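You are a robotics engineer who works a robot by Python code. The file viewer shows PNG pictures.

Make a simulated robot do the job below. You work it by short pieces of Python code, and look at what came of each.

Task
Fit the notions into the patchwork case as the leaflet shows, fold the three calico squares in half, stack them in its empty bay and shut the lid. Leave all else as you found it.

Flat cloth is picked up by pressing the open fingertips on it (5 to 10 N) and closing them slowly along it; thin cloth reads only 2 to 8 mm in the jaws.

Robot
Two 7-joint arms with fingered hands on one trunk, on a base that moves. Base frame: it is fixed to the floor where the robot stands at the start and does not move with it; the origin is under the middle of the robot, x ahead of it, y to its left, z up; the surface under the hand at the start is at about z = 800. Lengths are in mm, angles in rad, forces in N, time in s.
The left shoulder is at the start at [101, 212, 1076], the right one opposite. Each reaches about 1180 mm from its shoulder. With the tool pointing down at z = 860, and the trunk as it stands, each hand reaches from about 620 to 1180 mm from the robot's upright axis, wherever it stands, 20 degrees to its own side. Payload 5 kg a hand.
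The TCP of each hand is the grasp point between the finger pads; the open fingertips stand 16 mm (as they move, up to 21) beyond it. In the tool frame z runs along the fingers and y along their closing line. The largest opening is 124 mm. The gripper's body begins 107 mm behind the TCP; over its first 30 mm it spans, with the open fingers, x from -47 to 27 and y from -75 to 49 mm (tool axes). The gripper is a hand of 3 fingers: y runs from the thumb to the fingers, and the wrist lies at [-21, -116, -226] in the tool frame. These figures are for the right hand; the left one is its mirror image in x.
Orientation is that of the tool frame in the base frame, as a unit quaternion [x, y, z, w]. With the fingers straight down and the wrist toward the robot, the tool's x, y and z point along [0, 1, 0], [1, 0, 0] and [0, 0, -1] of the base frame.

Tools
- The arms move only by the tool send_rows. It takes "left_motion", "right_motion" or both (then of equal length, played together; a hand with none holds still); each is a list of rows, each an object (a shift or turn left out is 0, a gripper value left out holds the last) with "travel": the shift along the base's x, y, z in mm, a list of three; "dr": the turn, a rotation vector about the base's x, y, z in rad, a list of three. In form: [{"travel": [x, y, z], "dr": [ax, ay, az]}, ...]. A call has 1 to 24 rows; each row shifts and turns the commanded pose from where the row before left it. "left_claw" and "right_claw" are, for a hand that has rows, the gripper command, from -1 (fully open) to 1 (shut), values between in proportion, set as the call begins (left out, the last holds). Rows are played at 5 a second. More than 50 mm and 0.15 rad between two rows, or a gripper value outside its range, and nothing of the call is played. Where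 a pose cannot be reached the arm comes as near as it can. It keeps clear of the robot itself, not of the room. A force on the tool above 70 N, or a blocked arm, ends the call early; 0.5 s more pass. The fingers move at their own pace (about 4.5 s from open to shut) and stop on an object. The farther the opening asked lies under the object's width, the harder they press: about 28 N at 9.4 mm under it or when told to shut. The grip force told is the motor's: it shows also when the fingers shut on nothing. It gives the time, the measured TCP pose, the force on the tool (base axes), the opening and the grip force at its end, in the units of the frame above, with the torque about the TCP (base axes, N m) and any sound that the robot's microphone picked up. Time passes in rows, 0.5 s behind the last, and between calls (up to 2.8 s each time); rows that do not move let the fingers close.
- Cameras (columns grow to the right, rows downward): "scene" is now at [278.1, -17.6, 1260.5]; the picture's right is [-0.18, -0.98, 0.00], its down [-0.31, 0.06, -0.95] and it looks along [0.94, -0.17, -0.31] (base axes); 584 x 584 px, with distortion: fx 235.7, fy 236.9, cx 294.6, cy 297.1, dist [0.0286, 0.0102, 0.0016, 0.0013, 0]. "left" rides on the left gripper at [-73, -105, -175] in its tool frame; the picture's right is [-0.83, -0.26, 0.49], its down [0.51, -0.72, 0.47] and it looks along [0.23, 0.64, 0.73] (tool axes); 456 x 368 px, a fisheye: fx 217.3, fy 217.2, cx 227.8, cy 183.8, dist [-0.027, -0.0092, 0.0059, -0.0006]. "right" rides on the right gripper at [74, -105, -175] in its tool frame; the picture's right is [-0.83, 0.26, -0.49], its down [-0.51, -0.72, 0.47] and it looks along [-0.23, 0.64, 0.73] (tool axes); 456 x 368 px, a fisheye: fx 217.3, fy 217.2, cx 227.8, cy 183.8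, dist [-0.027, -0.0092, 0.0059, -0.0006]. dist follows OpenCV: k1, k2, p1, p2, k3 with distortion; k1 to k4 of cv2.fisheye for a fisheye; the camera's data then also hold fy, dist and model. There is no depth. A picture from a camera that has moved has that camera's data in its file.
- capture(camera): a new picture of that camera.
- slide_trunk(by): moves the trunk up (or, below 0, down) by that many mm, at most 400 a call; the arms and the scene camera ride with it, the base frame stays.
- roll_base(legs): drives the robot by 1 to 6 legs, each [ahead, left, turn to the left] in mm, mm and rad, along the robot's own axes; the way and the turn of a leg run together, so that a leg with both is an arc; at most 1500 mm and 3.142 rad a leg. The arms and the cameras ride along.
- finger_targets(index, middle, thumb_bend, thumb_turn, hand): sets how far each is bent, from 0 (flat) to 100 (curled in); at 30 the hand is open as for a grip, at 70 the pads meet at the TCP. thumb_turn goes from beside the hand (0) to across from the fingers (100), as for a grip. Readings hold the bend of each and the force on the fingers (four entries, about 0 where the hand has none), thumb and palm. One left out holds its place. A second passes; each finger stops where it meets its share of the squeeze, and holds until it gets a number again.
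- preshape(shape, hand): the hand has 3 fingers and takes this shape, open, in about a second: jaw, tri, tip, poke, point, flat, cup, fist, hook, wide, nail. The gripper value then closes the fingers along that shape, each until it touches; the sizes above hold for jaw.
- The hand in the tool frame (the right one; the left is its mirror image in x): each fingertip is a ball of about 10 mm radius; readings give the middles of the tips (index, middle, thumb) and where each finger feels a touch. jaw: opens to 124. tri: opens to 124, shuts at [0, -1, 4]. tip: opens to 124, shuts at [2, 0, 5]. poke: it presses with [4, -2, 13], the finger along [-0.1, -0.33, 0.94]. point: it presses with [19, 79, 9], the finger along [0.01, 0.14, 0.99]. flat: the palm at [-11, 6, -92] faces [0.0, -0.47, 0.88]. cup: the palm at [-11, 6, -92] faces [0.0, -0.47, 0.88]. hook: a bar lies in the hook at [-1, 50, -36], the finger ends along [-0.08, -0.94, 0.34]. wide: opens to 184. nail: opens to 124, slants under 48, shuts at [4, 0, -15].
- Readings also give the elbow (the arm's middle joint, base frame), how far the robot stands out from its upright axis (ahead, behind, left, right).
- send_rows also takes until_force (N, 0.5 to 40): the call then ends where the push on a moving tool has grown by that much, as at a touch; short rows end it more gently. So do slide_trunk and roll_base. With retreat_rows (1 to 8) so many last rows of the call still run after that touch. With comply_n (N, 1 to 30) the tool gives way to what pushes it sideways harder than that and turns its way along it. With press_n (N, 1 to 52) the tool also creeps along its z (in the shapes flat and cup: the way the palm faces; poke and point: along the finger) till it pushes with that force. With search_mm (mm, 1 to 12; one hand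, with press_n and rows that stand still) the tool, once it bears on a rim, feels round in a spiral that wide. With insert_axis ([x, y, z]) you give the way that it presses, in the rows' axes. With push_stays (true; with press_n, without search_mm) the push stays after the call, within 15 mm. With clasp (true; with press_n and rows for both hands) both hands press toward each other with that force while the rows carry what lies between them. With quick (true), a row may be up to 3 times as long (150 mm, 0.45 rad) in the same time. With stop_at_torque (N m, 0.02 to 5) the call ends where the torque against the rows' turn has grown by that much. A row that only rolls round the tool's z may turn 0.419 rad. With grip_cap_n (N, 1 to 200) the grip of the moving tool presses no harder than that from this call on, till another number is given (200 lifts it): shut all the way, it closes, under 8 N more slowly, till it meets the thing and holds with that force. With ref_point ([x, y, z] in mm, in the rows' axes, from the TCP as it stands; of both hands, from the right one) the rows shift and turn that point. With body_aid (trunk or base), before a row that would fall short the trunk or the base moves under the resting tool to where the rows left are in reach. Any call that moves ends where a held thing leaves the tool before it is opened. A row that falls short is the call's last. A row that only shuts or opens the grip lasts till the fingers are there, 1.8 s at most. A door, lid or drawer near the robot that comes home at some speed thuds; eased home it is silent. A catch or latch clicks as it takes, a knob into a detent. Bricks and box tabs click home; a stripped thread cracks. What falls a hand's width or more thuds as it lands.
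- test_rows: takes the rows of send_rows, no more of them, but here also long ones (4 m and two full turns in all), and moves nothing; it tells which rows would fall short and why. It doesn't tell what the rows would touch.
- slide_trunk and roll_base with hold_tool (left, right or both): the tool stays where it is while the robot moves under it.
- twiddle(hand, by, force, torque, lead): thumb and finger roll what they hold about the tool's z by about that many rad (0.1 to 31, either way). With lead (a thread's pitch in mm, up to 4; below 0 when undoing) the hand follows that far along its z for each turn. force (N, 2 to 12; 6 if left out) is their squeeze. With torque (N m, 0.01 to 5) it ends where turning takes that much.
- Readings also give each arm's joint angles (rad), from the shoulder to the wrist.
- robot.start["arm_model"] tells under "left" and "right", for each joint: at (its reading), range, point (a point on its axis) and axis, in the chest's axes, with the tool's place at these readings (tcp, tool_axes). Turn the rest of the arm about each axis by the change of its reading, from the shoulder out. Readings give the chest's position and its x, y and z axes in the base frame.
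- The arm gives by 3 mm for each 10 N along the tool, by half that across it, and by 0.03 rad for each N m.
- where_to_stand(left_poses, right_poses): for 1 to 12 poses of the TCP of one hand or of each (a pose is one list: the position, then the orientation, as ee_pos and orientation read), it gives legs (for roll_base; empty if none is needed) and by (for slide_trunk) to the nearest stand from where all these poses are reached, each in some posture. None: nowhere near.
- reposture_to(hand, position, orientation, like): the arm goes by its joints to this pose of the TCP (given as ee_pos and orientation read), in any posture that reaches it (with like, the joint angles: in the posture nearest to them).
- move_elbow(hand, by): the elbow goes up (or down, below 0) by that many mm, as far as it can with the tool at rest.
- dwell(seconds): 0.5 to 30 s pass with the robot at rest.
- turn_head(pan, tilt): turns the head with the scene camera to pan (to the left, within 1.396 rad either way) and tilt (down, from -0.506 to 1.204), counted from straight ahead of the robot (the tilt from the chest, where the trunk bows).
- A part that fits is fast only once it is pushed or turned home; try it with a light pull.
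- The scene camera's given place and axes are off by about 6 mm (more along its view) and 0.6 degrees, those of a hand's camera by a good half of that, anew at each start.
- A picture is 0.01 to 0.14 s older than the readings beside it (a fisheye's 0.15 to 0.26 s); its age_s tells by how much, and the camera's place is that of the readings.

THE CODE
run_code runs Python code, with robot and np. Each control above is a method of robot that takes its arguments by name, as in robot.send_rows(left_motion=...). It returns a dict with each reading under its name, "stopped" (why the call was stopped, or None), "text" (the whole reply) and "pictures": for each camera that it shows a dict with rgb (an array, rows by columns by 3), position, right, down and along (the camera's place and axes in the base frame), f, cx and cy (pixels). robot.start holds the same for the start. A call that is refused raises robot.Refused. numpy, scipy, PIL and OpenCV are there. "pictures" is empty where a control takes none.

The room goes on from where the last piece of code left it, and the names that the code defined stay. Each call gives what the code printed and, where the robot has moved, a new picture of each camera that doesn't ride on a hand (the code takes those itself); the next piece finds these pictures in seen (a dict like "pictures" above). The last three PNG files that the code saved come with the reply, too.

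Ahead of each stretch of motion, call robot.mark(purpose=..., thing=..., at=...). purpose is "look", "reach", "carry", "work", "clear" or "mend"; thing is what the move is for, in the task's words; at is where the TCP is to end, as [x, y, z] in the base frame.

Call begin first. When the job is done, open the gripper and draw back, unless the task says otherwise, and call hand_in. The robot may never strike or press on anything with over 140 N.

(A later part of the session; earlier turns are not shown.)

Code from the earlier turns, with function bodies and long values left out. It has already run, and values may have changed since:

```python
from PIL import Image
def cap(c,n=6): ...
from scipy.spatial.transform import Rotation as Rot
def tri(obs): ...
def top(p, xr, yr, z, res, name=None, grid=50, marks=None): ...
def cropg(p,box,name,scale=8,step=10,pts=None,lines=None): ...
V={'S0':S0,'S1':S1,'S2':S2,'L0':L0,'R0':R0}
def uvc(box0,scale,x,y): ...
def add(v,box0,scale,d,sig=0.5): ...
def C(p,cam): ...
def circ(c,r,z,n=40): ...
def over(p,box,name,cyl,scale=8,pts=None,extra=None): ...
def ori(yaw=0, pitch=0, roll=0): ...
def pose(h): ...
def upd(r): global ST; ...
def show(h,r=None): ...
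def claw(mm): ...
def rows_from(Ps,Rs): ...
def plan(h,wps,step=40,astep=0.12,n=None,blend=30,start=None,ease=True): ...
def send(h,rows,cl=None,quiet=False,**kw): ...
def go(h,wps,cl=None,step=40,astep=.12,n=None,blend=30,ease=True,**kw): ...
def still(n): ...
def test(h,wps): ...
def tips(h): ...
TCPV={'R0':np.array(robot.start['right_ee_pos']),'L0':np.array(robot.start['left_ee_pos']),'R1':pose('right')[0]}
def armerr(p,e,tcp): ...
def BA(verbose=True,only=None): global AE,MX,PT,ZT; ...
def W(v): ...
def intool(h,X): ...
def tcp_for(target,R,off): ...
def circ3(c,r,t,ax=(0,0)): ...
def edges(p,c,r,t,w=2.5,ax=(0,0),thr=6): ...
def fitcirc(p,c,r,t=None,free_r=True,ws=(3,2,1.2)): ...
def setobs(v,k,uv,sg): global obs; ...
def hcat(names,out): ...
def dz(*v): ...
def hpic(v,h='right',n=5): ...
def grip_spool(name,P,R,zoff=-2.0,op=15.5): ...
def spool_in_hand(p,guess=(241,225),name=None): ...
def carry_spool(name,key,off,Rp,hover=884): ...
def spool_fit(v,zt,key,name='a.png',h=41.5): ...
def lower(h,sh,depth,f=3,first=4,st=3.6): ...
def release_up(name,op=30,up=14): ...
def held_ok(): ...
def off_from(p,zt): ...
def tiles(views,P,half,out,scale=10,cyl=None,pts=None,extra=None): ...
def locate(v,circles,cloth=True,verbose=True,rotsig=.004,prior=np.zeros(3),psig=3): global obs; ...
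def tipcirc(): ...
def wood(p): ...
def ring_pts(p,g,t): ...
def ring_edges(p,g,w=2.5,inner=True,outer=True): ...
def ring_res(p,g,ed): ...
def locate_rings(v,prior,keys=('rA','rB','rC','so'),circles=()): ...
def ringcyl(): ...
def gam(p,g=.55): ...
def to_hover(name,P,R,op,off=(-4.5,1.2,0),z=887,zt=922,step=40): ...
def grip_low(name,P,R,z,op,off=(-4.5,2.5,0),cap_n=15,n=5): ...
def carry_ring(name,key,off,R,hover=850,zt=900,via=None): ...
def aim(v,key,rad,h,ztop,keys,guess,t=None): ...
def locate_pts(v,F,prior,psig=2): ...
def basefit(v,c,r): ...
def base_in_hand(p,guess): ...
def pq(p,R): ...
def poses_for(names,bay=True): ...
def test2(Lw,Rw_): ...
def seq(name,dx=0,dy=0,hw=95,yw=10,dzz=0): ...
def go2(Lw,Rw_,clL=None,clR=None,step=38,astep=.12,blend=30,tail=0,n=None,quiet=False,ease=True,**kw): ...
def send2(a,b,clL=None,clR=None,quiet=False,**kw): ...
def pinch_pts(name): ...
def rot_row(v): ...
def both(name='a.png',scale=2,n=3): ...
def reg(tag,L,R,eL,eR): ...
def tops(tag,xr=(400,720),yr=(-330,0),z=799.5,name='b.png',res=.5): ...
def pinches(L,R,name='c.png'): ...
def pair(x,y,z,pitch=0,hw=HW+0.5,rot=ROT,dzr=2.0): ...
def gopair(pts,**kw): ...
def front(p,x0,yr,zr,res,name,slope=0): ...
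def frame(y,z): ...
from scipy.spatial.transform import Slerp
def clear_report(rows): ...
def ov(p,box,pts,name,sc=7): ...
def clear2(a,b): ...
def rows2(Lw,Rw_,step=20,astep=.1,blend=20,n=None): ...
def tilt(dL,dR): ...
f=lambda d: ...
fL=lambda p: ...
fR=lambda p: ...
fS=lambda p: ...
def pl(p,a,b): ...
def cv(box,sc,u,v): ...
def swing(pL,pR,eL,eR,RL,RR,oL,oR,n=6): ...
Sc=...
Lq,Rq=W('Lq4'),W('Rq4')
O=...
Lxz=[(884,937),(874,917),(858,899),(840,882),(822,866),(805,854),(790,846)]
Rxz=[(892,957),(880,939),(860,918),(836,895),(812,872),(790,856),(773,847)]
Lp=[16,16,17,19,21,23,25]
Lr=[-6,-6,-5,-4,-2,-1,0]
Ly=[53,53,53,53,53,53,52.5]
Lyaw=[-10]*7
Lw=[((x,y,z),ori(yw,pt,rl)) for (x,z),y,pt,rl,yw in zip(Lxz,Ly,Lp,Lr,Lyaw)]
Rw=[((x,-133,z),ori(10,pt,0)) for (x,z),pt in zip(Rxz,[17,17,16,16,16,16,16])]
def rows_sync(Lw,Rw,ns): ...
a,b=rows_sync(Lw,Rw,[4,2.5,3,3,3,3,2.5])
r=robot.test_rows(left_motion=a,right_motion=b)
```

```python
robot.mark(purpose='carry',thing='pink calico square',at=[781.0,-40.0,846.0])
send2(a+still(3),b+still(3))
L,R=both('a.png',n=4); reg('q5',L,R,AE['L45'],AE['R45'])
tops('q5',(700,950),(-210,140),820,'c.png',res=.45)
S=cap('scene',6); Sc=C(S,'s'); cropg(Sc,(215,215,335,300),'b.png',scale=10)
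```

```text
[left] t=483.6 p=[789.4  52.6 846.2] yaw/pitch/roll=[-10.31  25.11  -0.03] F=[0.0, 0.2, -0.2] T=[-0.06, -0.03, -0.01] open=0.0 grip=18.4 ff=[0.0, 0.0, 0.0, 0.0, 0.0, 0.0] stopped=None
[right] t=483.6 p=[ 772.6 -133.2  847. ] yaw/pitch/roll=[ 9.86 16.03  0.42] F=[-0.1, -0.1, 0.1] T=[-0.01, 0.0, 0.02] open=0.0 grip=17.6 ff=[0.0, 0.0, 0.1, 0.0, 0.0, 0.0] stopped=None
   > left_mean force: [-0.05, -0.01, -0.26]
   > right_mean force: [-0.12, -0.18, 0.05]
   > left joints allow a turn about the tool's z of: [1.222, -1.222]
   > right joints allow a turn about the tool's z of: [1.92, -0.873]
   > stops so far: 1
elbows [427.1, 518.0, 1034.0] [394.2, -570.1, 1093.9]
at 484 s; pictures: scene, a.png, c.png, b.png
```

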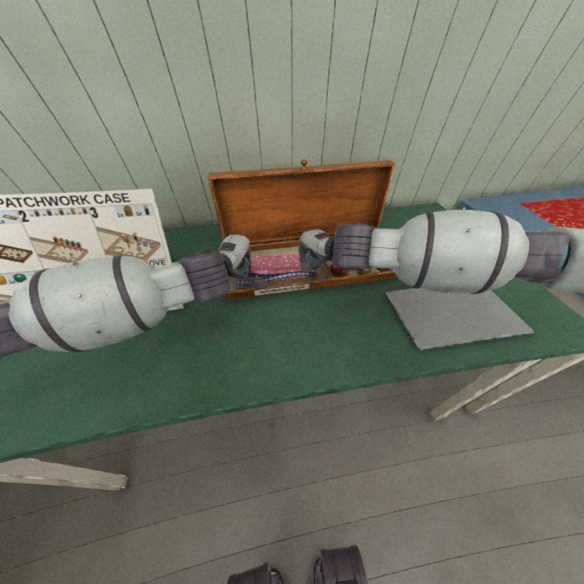

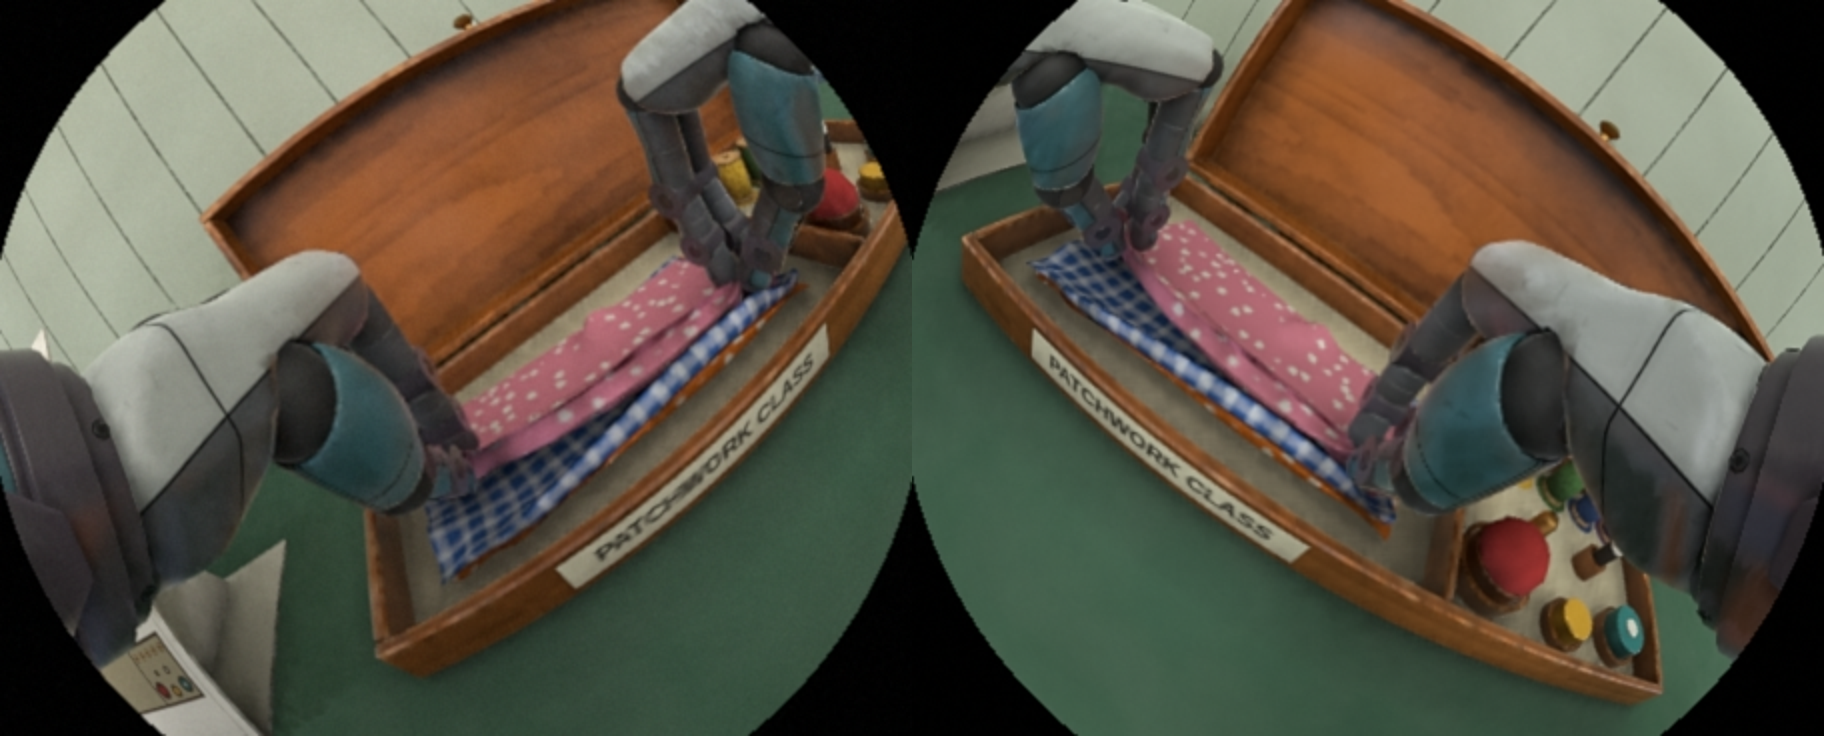

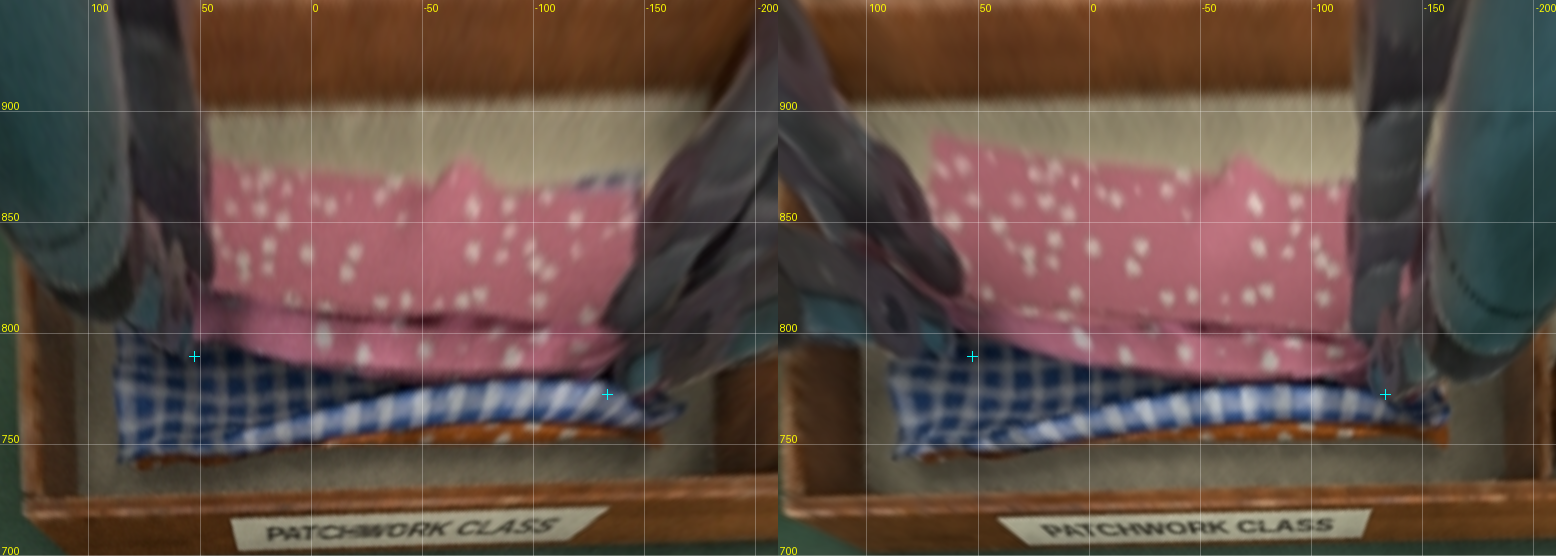

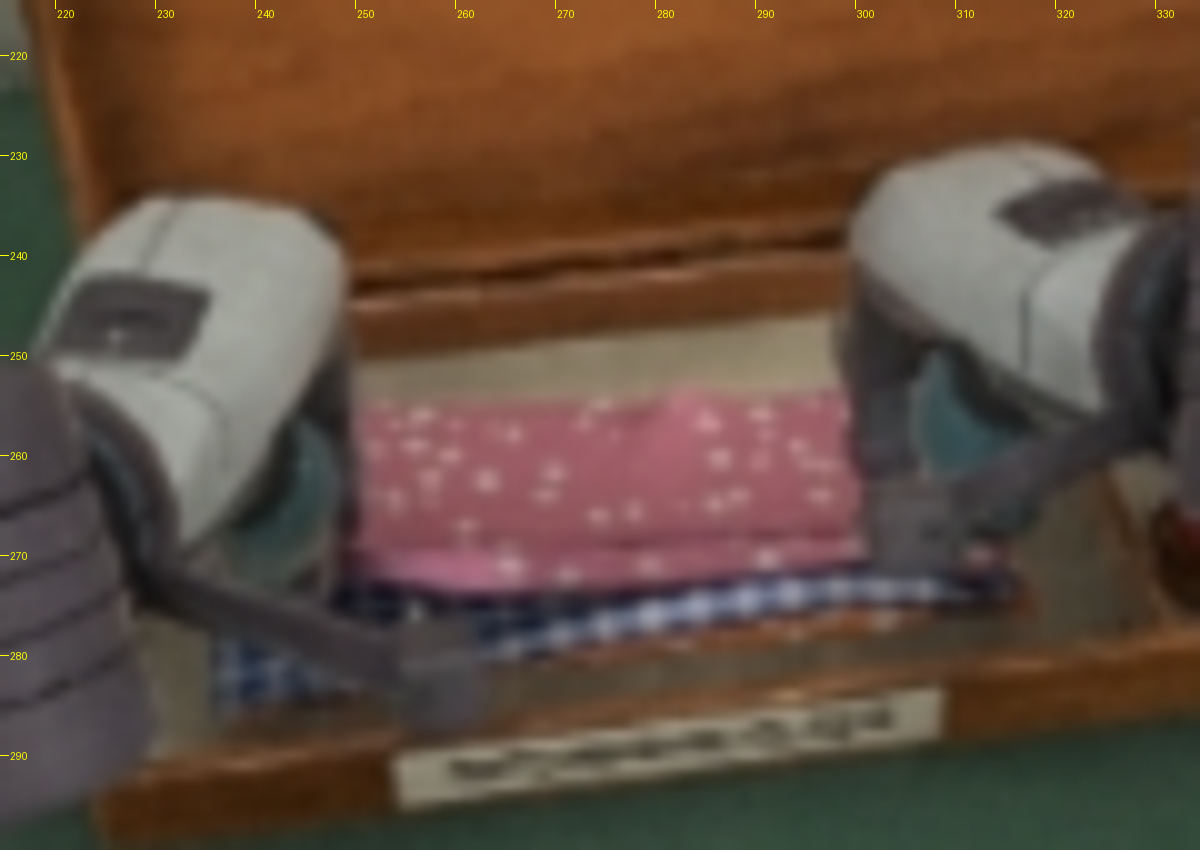

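```python
L=cap('left',8); R=cap('right',8); reg('q5',L,R,AE['L45'],AE['R45'])
cropg(W('Lq5'),(220,115,400,255),'a.png',scale=8); cropg(W('Rq5'),(85,100,265,250),'b.png',scale=8)
print(list(V.keys()))
import os,glob
print(sorted(glob.glob('*.png')+glob.glob('/tmp/*'),key=os.path.getmtime)[-25:])
```

```text
['S0', 'S1', 'S2', 'L0', 'R0', 'R1', 'S3', 'R3', 'R5', 'R6', 'R7', 'R8', 'R9', 'R10', 'R11', 'R12', 'R13', 'R14', 'R15', 'R16', 'R17', 'R18', 'R19', 'R20', 'R21', 'R22', 'R23', 'R24', 'R25', 'R26', 'R27', 'R28', 'R29', 'S4', 'R30', 'L31', 'R31', 'L32', 'R32', 'L33', 'R33', 'L34', 'R34', 'L35', 'R35', 'L36', 'R36', 'L37', 'R37', 'L38', 'R38', 'L39', 'R39', 'L40', 'R40', 'L43', 'R43', 'L44', 'R44', 'L45', 'R45', 'L46', 'R46', 'L47', 'R47', 'L48', 'R48', 'L49', 'R49', 'L50', 'R50', 'L51', 'R51', 'L52', 'R52', 'L53', 'R53', 'L54', 'R54', 'L55', 'R55', 'L56', 'R56', 'L57', 'R57', 'L58', 'R58', 'L59', 'R59', 'L60', 'R60', 'L61', 'R61', 'L62', 'R62', 'L63', 'R63', 'L64', 'R64', 'L65', 'R65', 'L66', 'R66', 'L67', 'R67', 'L68', 'R68', 'L69', 'R69', 'L70', 'R70', 'L71', 'R71', 'L72', 'R72', 'L73', 'R73', 'L74', 'R74', 'L75', 'R75', 'L76', 'R76', 'L77', 'R77', 'L78', 'R78', 'L79', 'R79', 'L80', 'R80', 'L81', 'R81', 'Lq1', 'Rq1', 'Lq2', 'Rq2', 'Lq3', 'Rq3', 'Lq4', 'Rq4', 'Lq5', 'Rq5']
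['left.png', 'right.png', 'scene.png', 't0.png', 'u0.png', 't1.png', 'u1.png', '/tmp/t0.png', '/tmp/t1.png', '/tmp/t2.png', '/tmp/t3.png', '/tmp/t.bmp', 'd.png', '/tmp/a.bmp', '/tmp/b.bmp', 'c.png', 'a.png', 'b.png']
at 484 s; pictures: a.png, b.png
```

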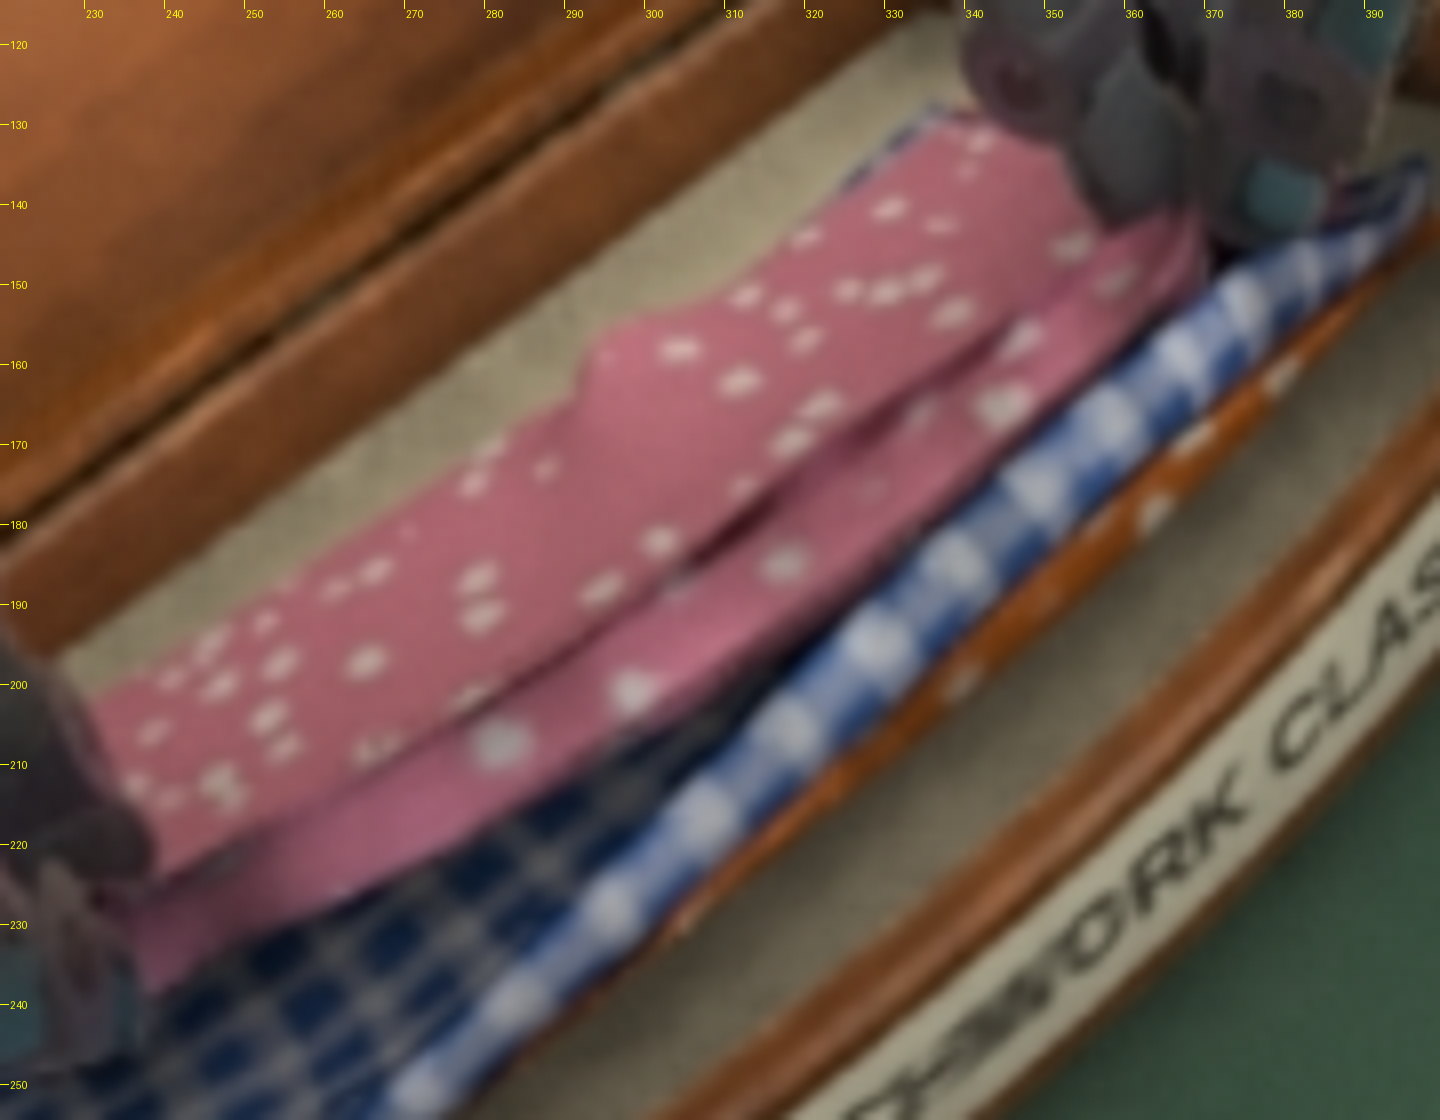

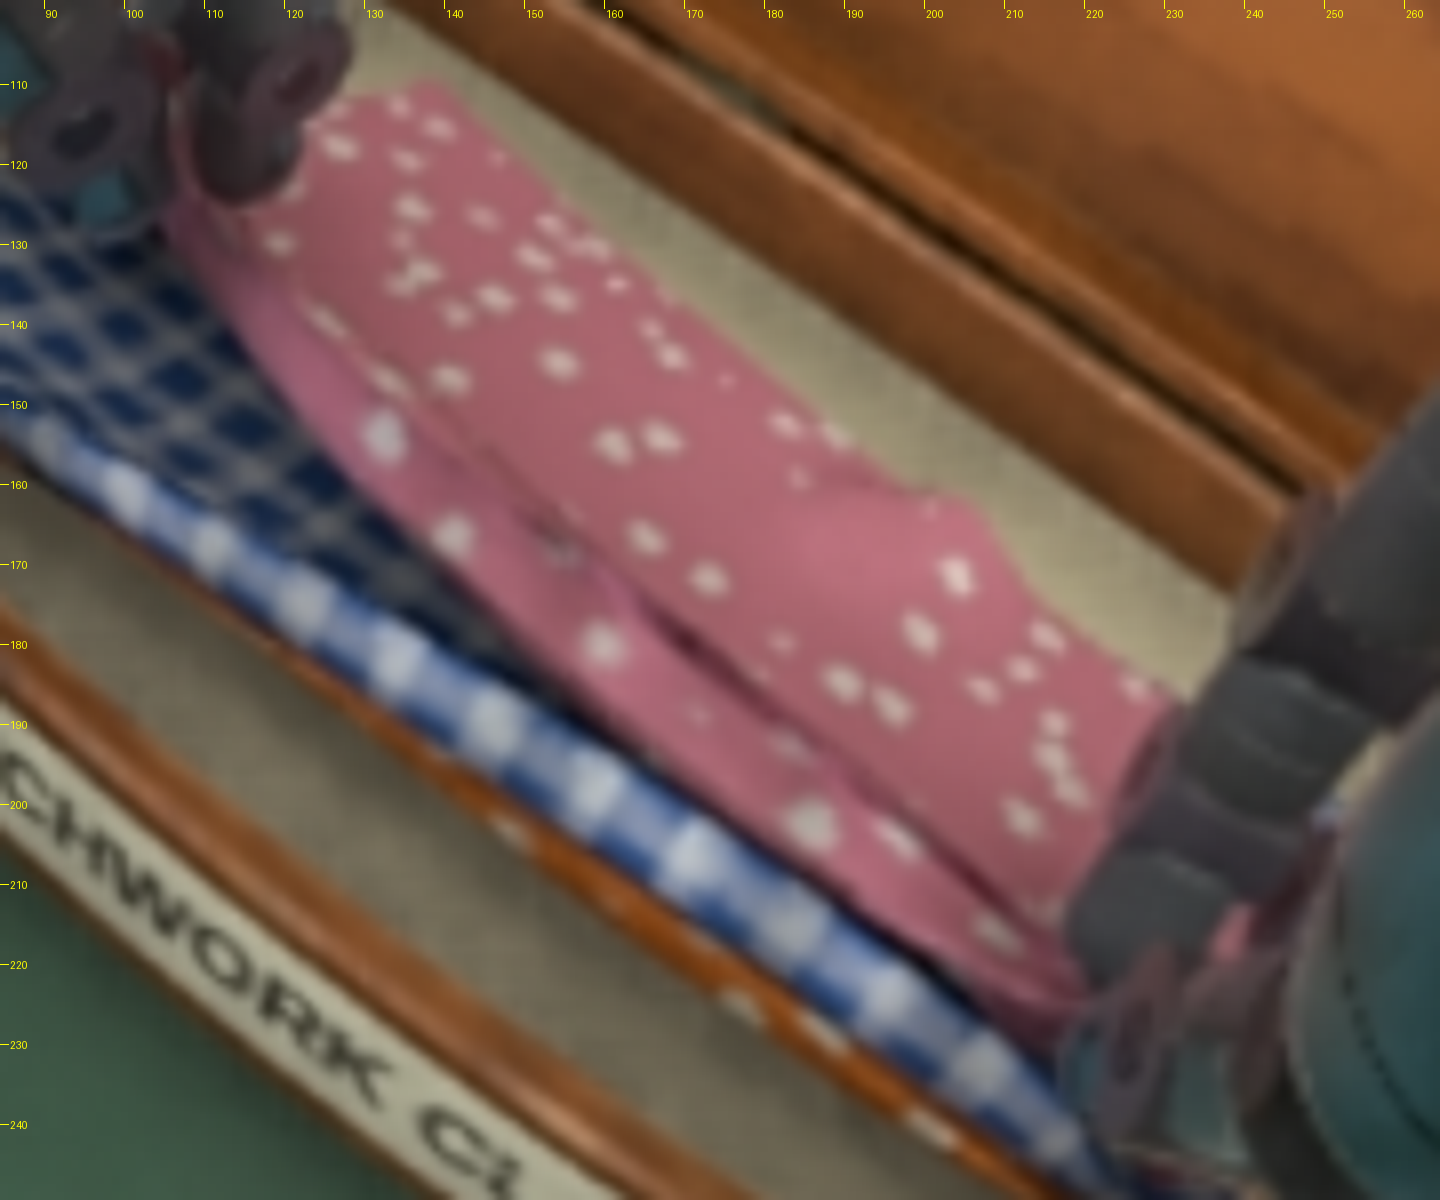

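```python
Lq,Rq=W('Lq5'),W('Rq5')
O={'big1':((282,207.5),(132.5,154)),'big2':((298.7,201),(141,166.7)),'big3':((317.3,185),(160,180)),'big4':((345,165.5),(185.7,202.5)),'v1':((304,188),(154.7,168.5)),'v2':((334.3,166.5),(183,192.5)),'v3':((347,156.5),(196.7,204)),'v4':((359,149.7),(209,215.5)),
't1':((294.7,188.3),(165.3,166.7)),'t2':((302,182),(173,172)),'t3':((318.5,169.5),(190,185)),'t4':((322,165),(196,188)),'t5':((279,187),(167,154.3)),'t6':((265.3,197),(154.3,145)),'t7':((304.3,158),(204,171.5)),'t8':((312,162),(199.5,178.5)),'t9':((338.5,153.5),(212.3,201.7)),'t10':((312.7,151.5),(215.3,179)),'t11':((278.7,174.8),(182.5,152.3)),'t12':((266.5,185.7),(168.3,144)),'t13':((247,213),(136,134.3)),'bump':((295,159),(200.7,163.2)),'e1':((266,208.5),(140.7,146.7))}
Y5={}
for k,o in O.items():
    X,e=tri([(Lq,o[0]),(Rq,o[1])]); Y5[k]=X; print(k,X.round(1),np.abs(e).max().round(1))
for t in ('60','64','68','72','74','76'):
    print(t,TCPV['L'+t],TCPV['R'+t])
```

```text
big1 [782.3  -3.7 832.7] 0.3
big2 [778.1 -20.8 830. ] 0.2
big3 [779.2 -45.9 830.8] 0.2
big4 [773.5 -81.3 832.4] 0.3
v1 [784.9 -33.5 833.8] 0.2
v2 [781.4 -72.9 834.1] 0.2
v3 [779.1 -91.  835. ] 0.0
v4 [ 777.  -107.9  833.5] 0.3
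t1 [823.6 -32.9 813.8] 0.2
t2 [823.9 -44.8 814.4] 0.1
t3 [823.7 -71.5 814.2] 0.1
t4 [826.2 -79.5 814.4] 0.1
t5 [847.5 -20.6 813.6] 0.1
t6 [846.    1.4 814.3] 0.1
t7 [861.7 -74.2 817.7] 0.0
t8 [844.4 -75.5 815.9] 0.1
t9 [ 820.7 -105.4  816.3] 0.0
t10 [868.8 -92.8 814. ] 0.1
t11 [872.5 -32.6 814.7] 0.2
t12 [867.2  -9.5 815.1] 0.2
t13 [841.7  32.  813.3] 0.1
bump [868.3 -63.5 821.3] 0.1
e1 [823.7   9.4 814.9] 0.3
60 [518.4 479.7 838.8] [551.4 291.2 823.7]
64 [541.2 483.1 815.2] [549.  292.5 819.9]
68 [491.4 485.4 817.7] [485.6 293.9 822.1]
72 [546.9 490.2 818.5] [538.  295.2 821.8]
74 [545.1 490.1 818.4] [537.3 295.4 846. ]
76 [541.9 488.6 816.8] [537.6 295.7 845.9]
at 484 s; pictures: none, as the robot has not moved
```

```python
for t in ('57','58','59','60','61','62','63'):
    print(t,TCPV['L'+t],TCPV['R'+t])
names=[]
for v in ('L59','R59','L61','R61'):
    top(W(v),(390,720),(220,560),799.5,.75,f'/tmp/{v}.bmp'); names.append(f'/tmp/{v}.bmp')
hcat(names,'a.png')
top(Lq,(760,930),(-190,120),814,.35,'/tmp/a.bmp'); top(Rq,(760,930),(-190,120),814,.35,'/tmp/b.bmp'); hcat(['/tmp/a.bmp','/tmp/b.bmp'],'b.png')
```

```text
57 [534.5 483.3 816.7] [552.3 293.8 820.4]
58 [523.9 484.2 832.3] [552.3 294.  832.2]
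59 [493.1 482.  817.1] [524.5 287.9 822. ]
60 [518.4 479.7 838.8] [551.4 291.2 823.7]
61 [552.4 483.6 817.5] [571.8 293.8 821.7]
62 [572.6 483.7 817.3] [533.  292.7 819.8]
63 [540.  483.3 824. ] [547.4 292.4 825.6]
at 484 s; pictures: a.png, b.png
```

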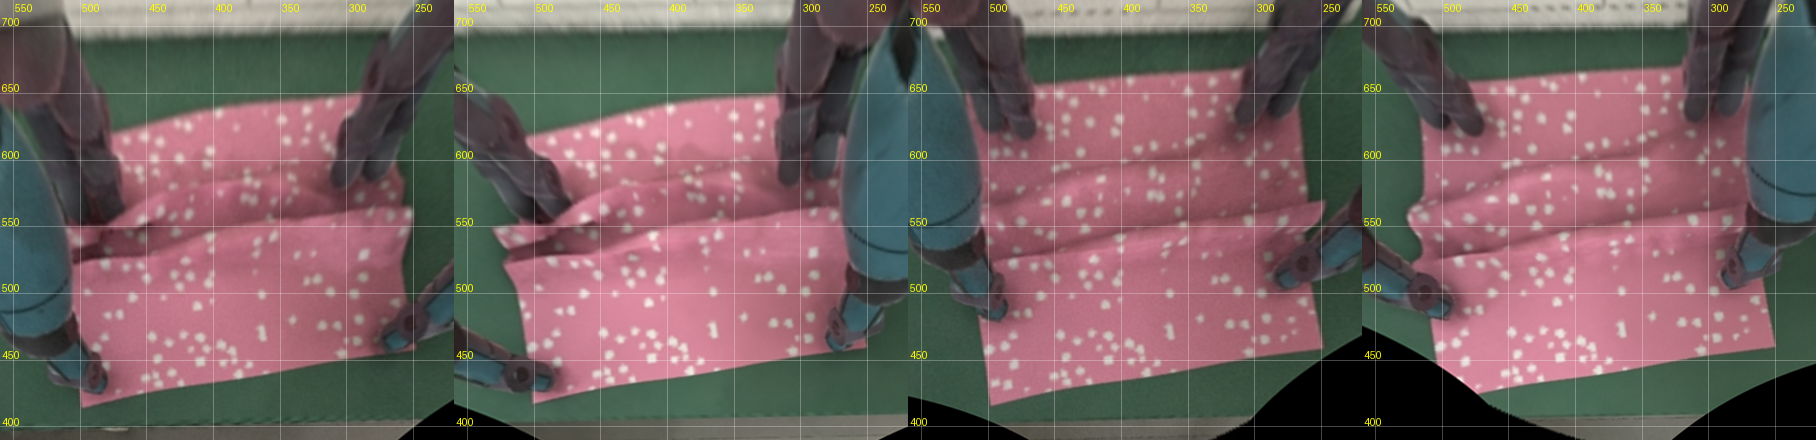

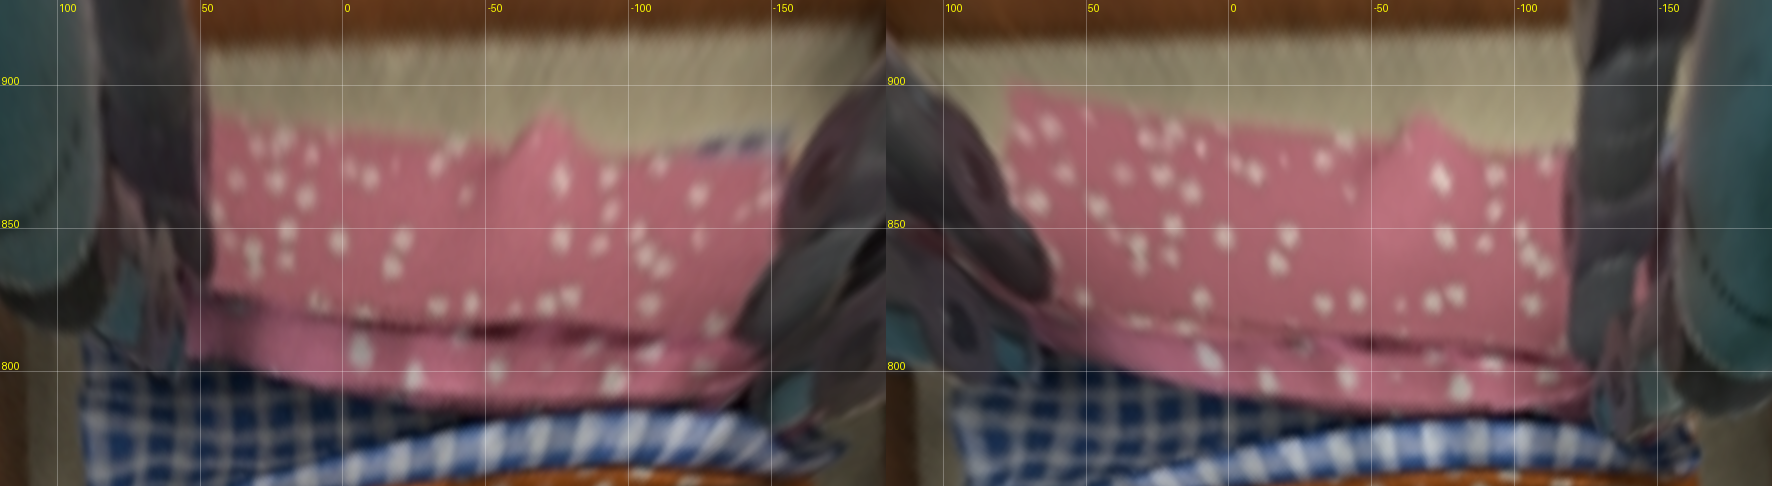

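```python
a,b=rows_sync([((760,55,842),ori(-10,18,0))],[((762,-133,846),ori(10,16,0))],[8])
robot.mark(purpose='carry',thing='pink calico square',at=[761.0,-39.0,844.0])
send2(a+still(3),b+still(3))
L,R=both('a.png',n=5); reg('q6',L,R,AE['L45'],AE['R45'])
tops('q6',(700,950),(-210,140),814,'c.png',res=.42)
```

```text
[left] t=485.9 p=[759.8  54.7 842.1] yaw/pitch/roll=[-9.78 18.06 -0.01] F=[-0.2, -0.1, -0.3] T=[-0.08, -0.06, -0.01] open=0.0 grip=17.6 ff=[0.0, 0.1, 0.0, 0.0, 0.0, 0.0] stopped=None
[right] t=485.9 p=[ 762.2 -133.1  846.2] yaw/pitch/roll=[10.09 15.99 -0.11] F=[-0.2, 0.2, 0.0] T=[0.01, -0.03, 0.02] open=0.0 grip=18.1 ff=[0.1, 0.0, 0.1, 0.0, 0.0, 0.0] stopped=None
   > left_mean force: [-0.29, -0.12, -0.34]
   > right_mean force: [-0.11, 0.22, 0.05]
   > left joints allow a turn about the tool's z of: [1.047, -1.745]
   > right joints allow a turn about the tool's z of: [1.92, -0.873]
   > stops so far: 1
elbows [429.9, 520.0, 1046.0] [391.2, -571.9, 1092.0]
at 486 s; pictures: scene, a.png, c.png
```

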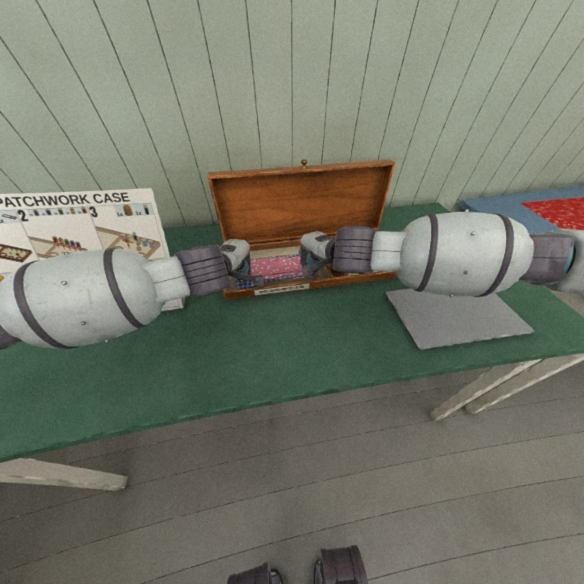

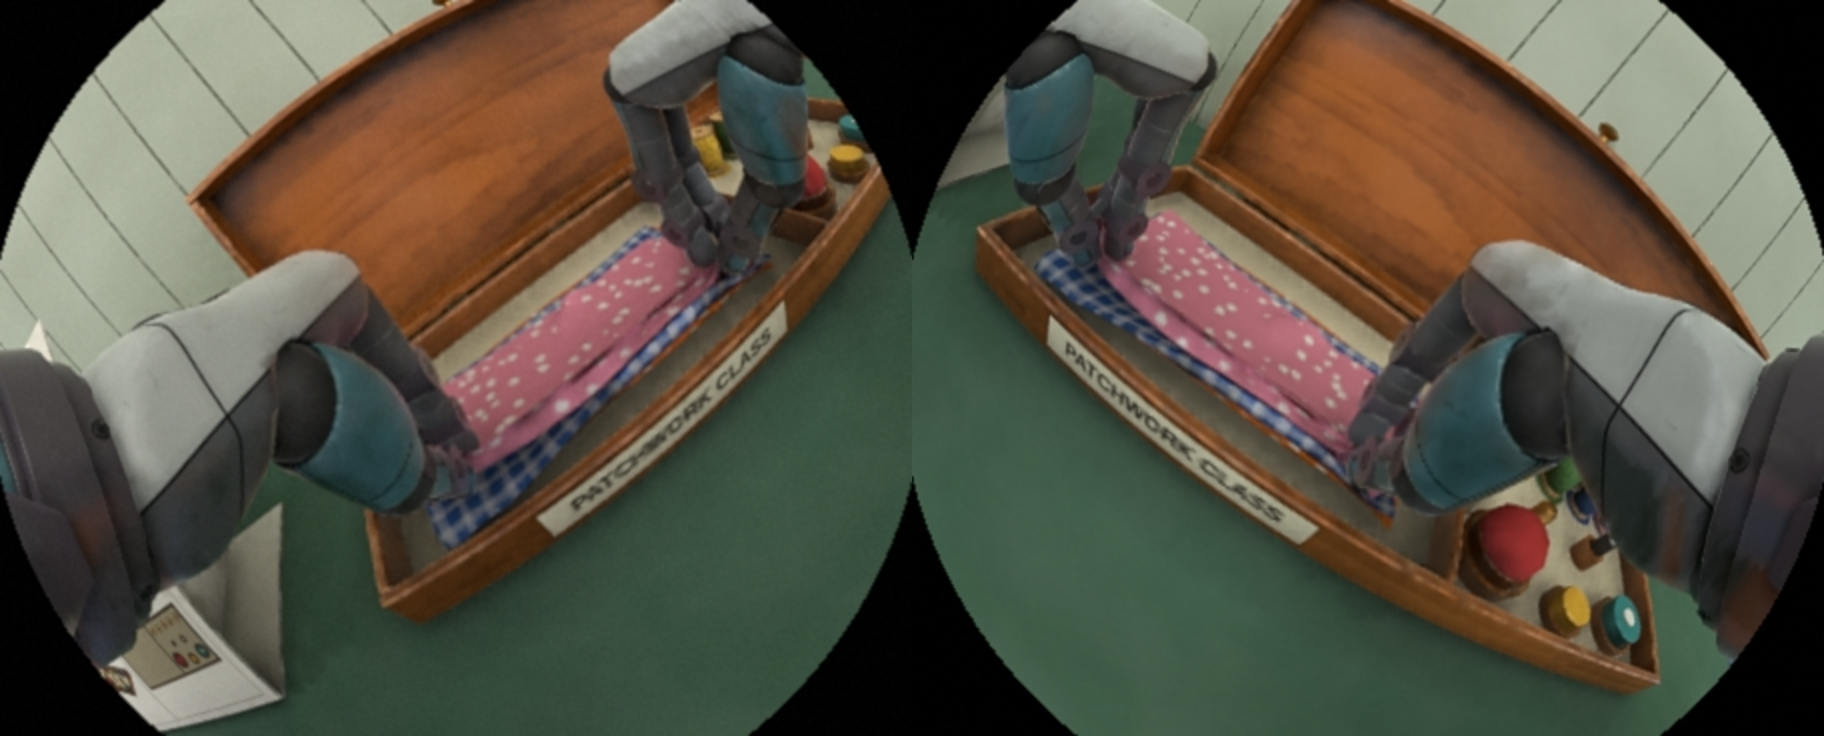

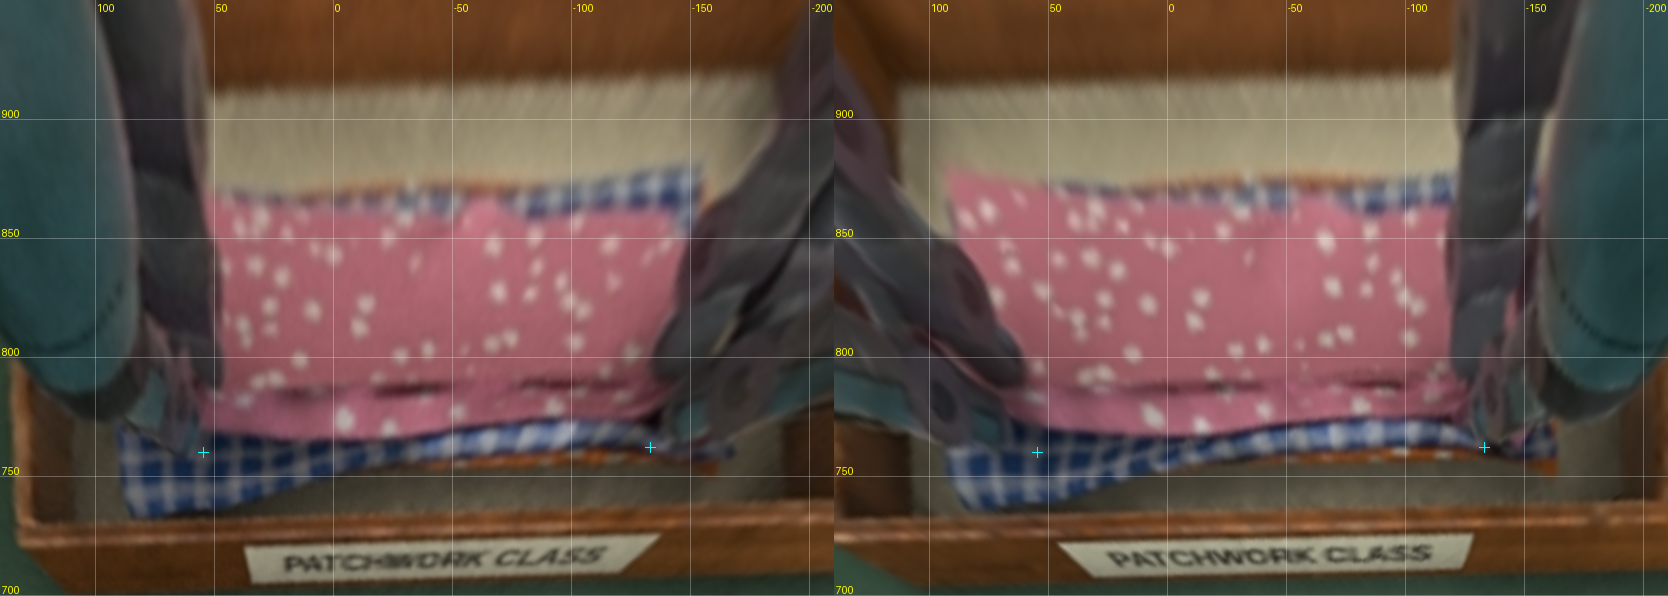

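```python
names=[]
for v in ('Lq4','Lq5','Lq6','Rq5','Rq6'):
    top(W(v),(715,900),(-10,110),813,.3,f'/tmp/{v}.bmp'); names.append(f'/tmp/{v}.bmp')
hcat(names,'a.png')
top(W('Lq4'),(715,920),(-190,120),813,.35,'/tmp/a.bmp'); top(W('Rq4'),(715,920),(-190,120),813,.35,'/tmp/b.bmp'); hcat(['/tmp/a.bmp','/tmp/b.bmp'],'b.png')
cropg(W('Lq5'),(200,215,290,305),'/tmp/a.bmp',scale=9); cropg(W('Lq6'),(200,205,290,295),'/tmp/b.bmp',scale=9); hcat(['/tmp/a.bmp','/tmp/b.bmp'],'c.png')
```

```text
at 486 s; pictures: a.png, b.png, c.png
```

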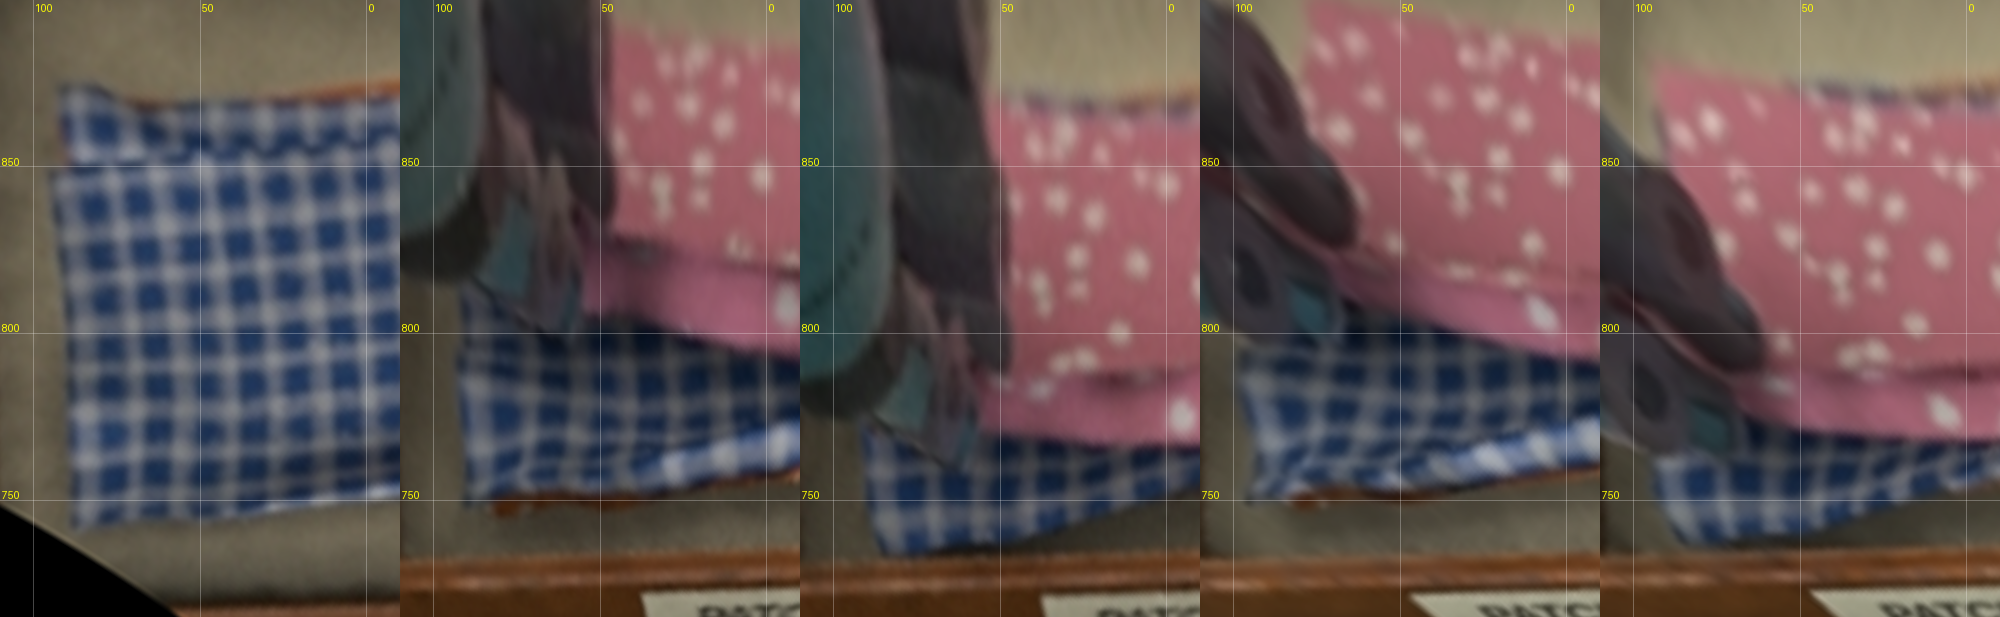

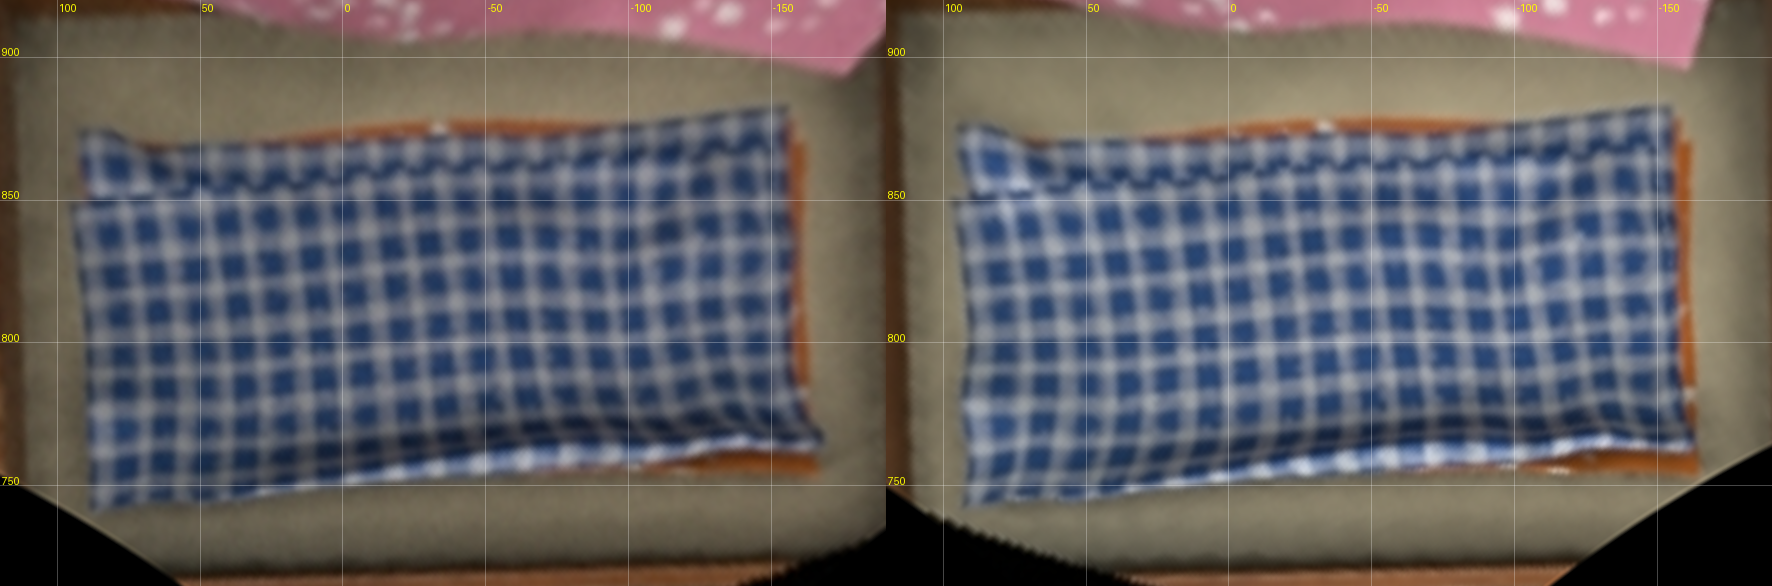

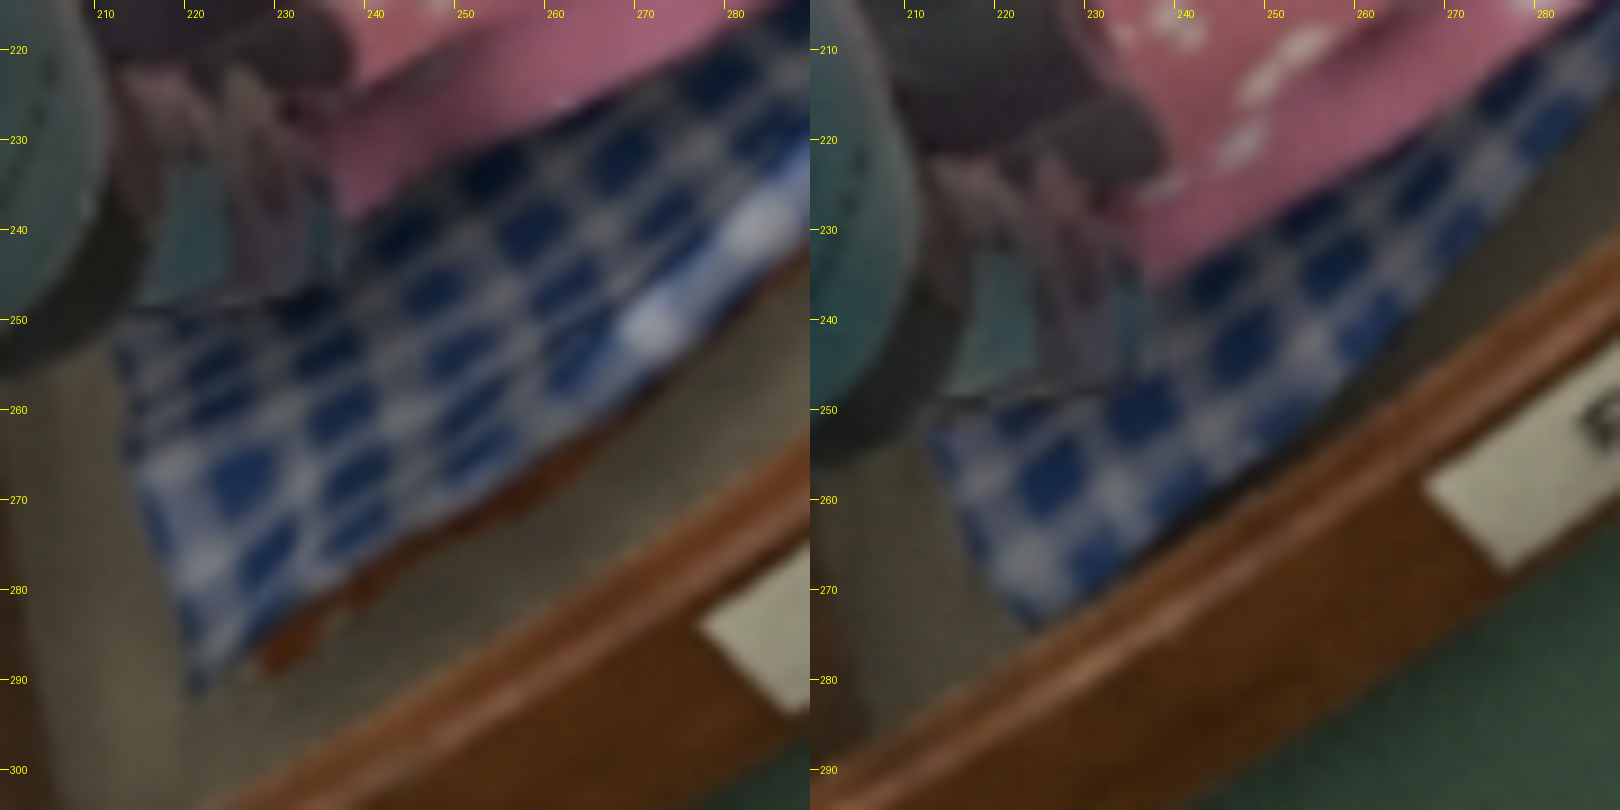

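```python
L=cap('left',10); R=cap('right',10); reg('q6',L,R,AE['L45'],AE['R45'])
def enh(n,g=.6):
    I=np.array(Image.open(n)).astype(float)/255; I=np.clip(I*1.35,0,1)**g; return Image.fromarray((I*255).astype(np.uint8))
ims=[]
for v in ('Lq4','Lq5','Lq6','Rq5','Rq6'):
    top(W(v),(722,800),(-175,105),816,.2,'/tmp/a.bmp'); ims.append(enh('/tmp/a.bmp',.8))
def vcat(ims,name):
    o=Image.new('RGB',(max(i.width for i in ims),sum(i.height for i in ims))); y=0
    for i in ims: o.paste(i,(0,y)); y+=i.height
    o.save(name)
vcat(ims[:3],'a.png'); vcat(ims[3:],'b.png')
cropg(W('Rq6'),(50,100,230,260),'c.png',scale=7)
```

```text
at 486 s; pictures: a.png, b.png, c.png
```

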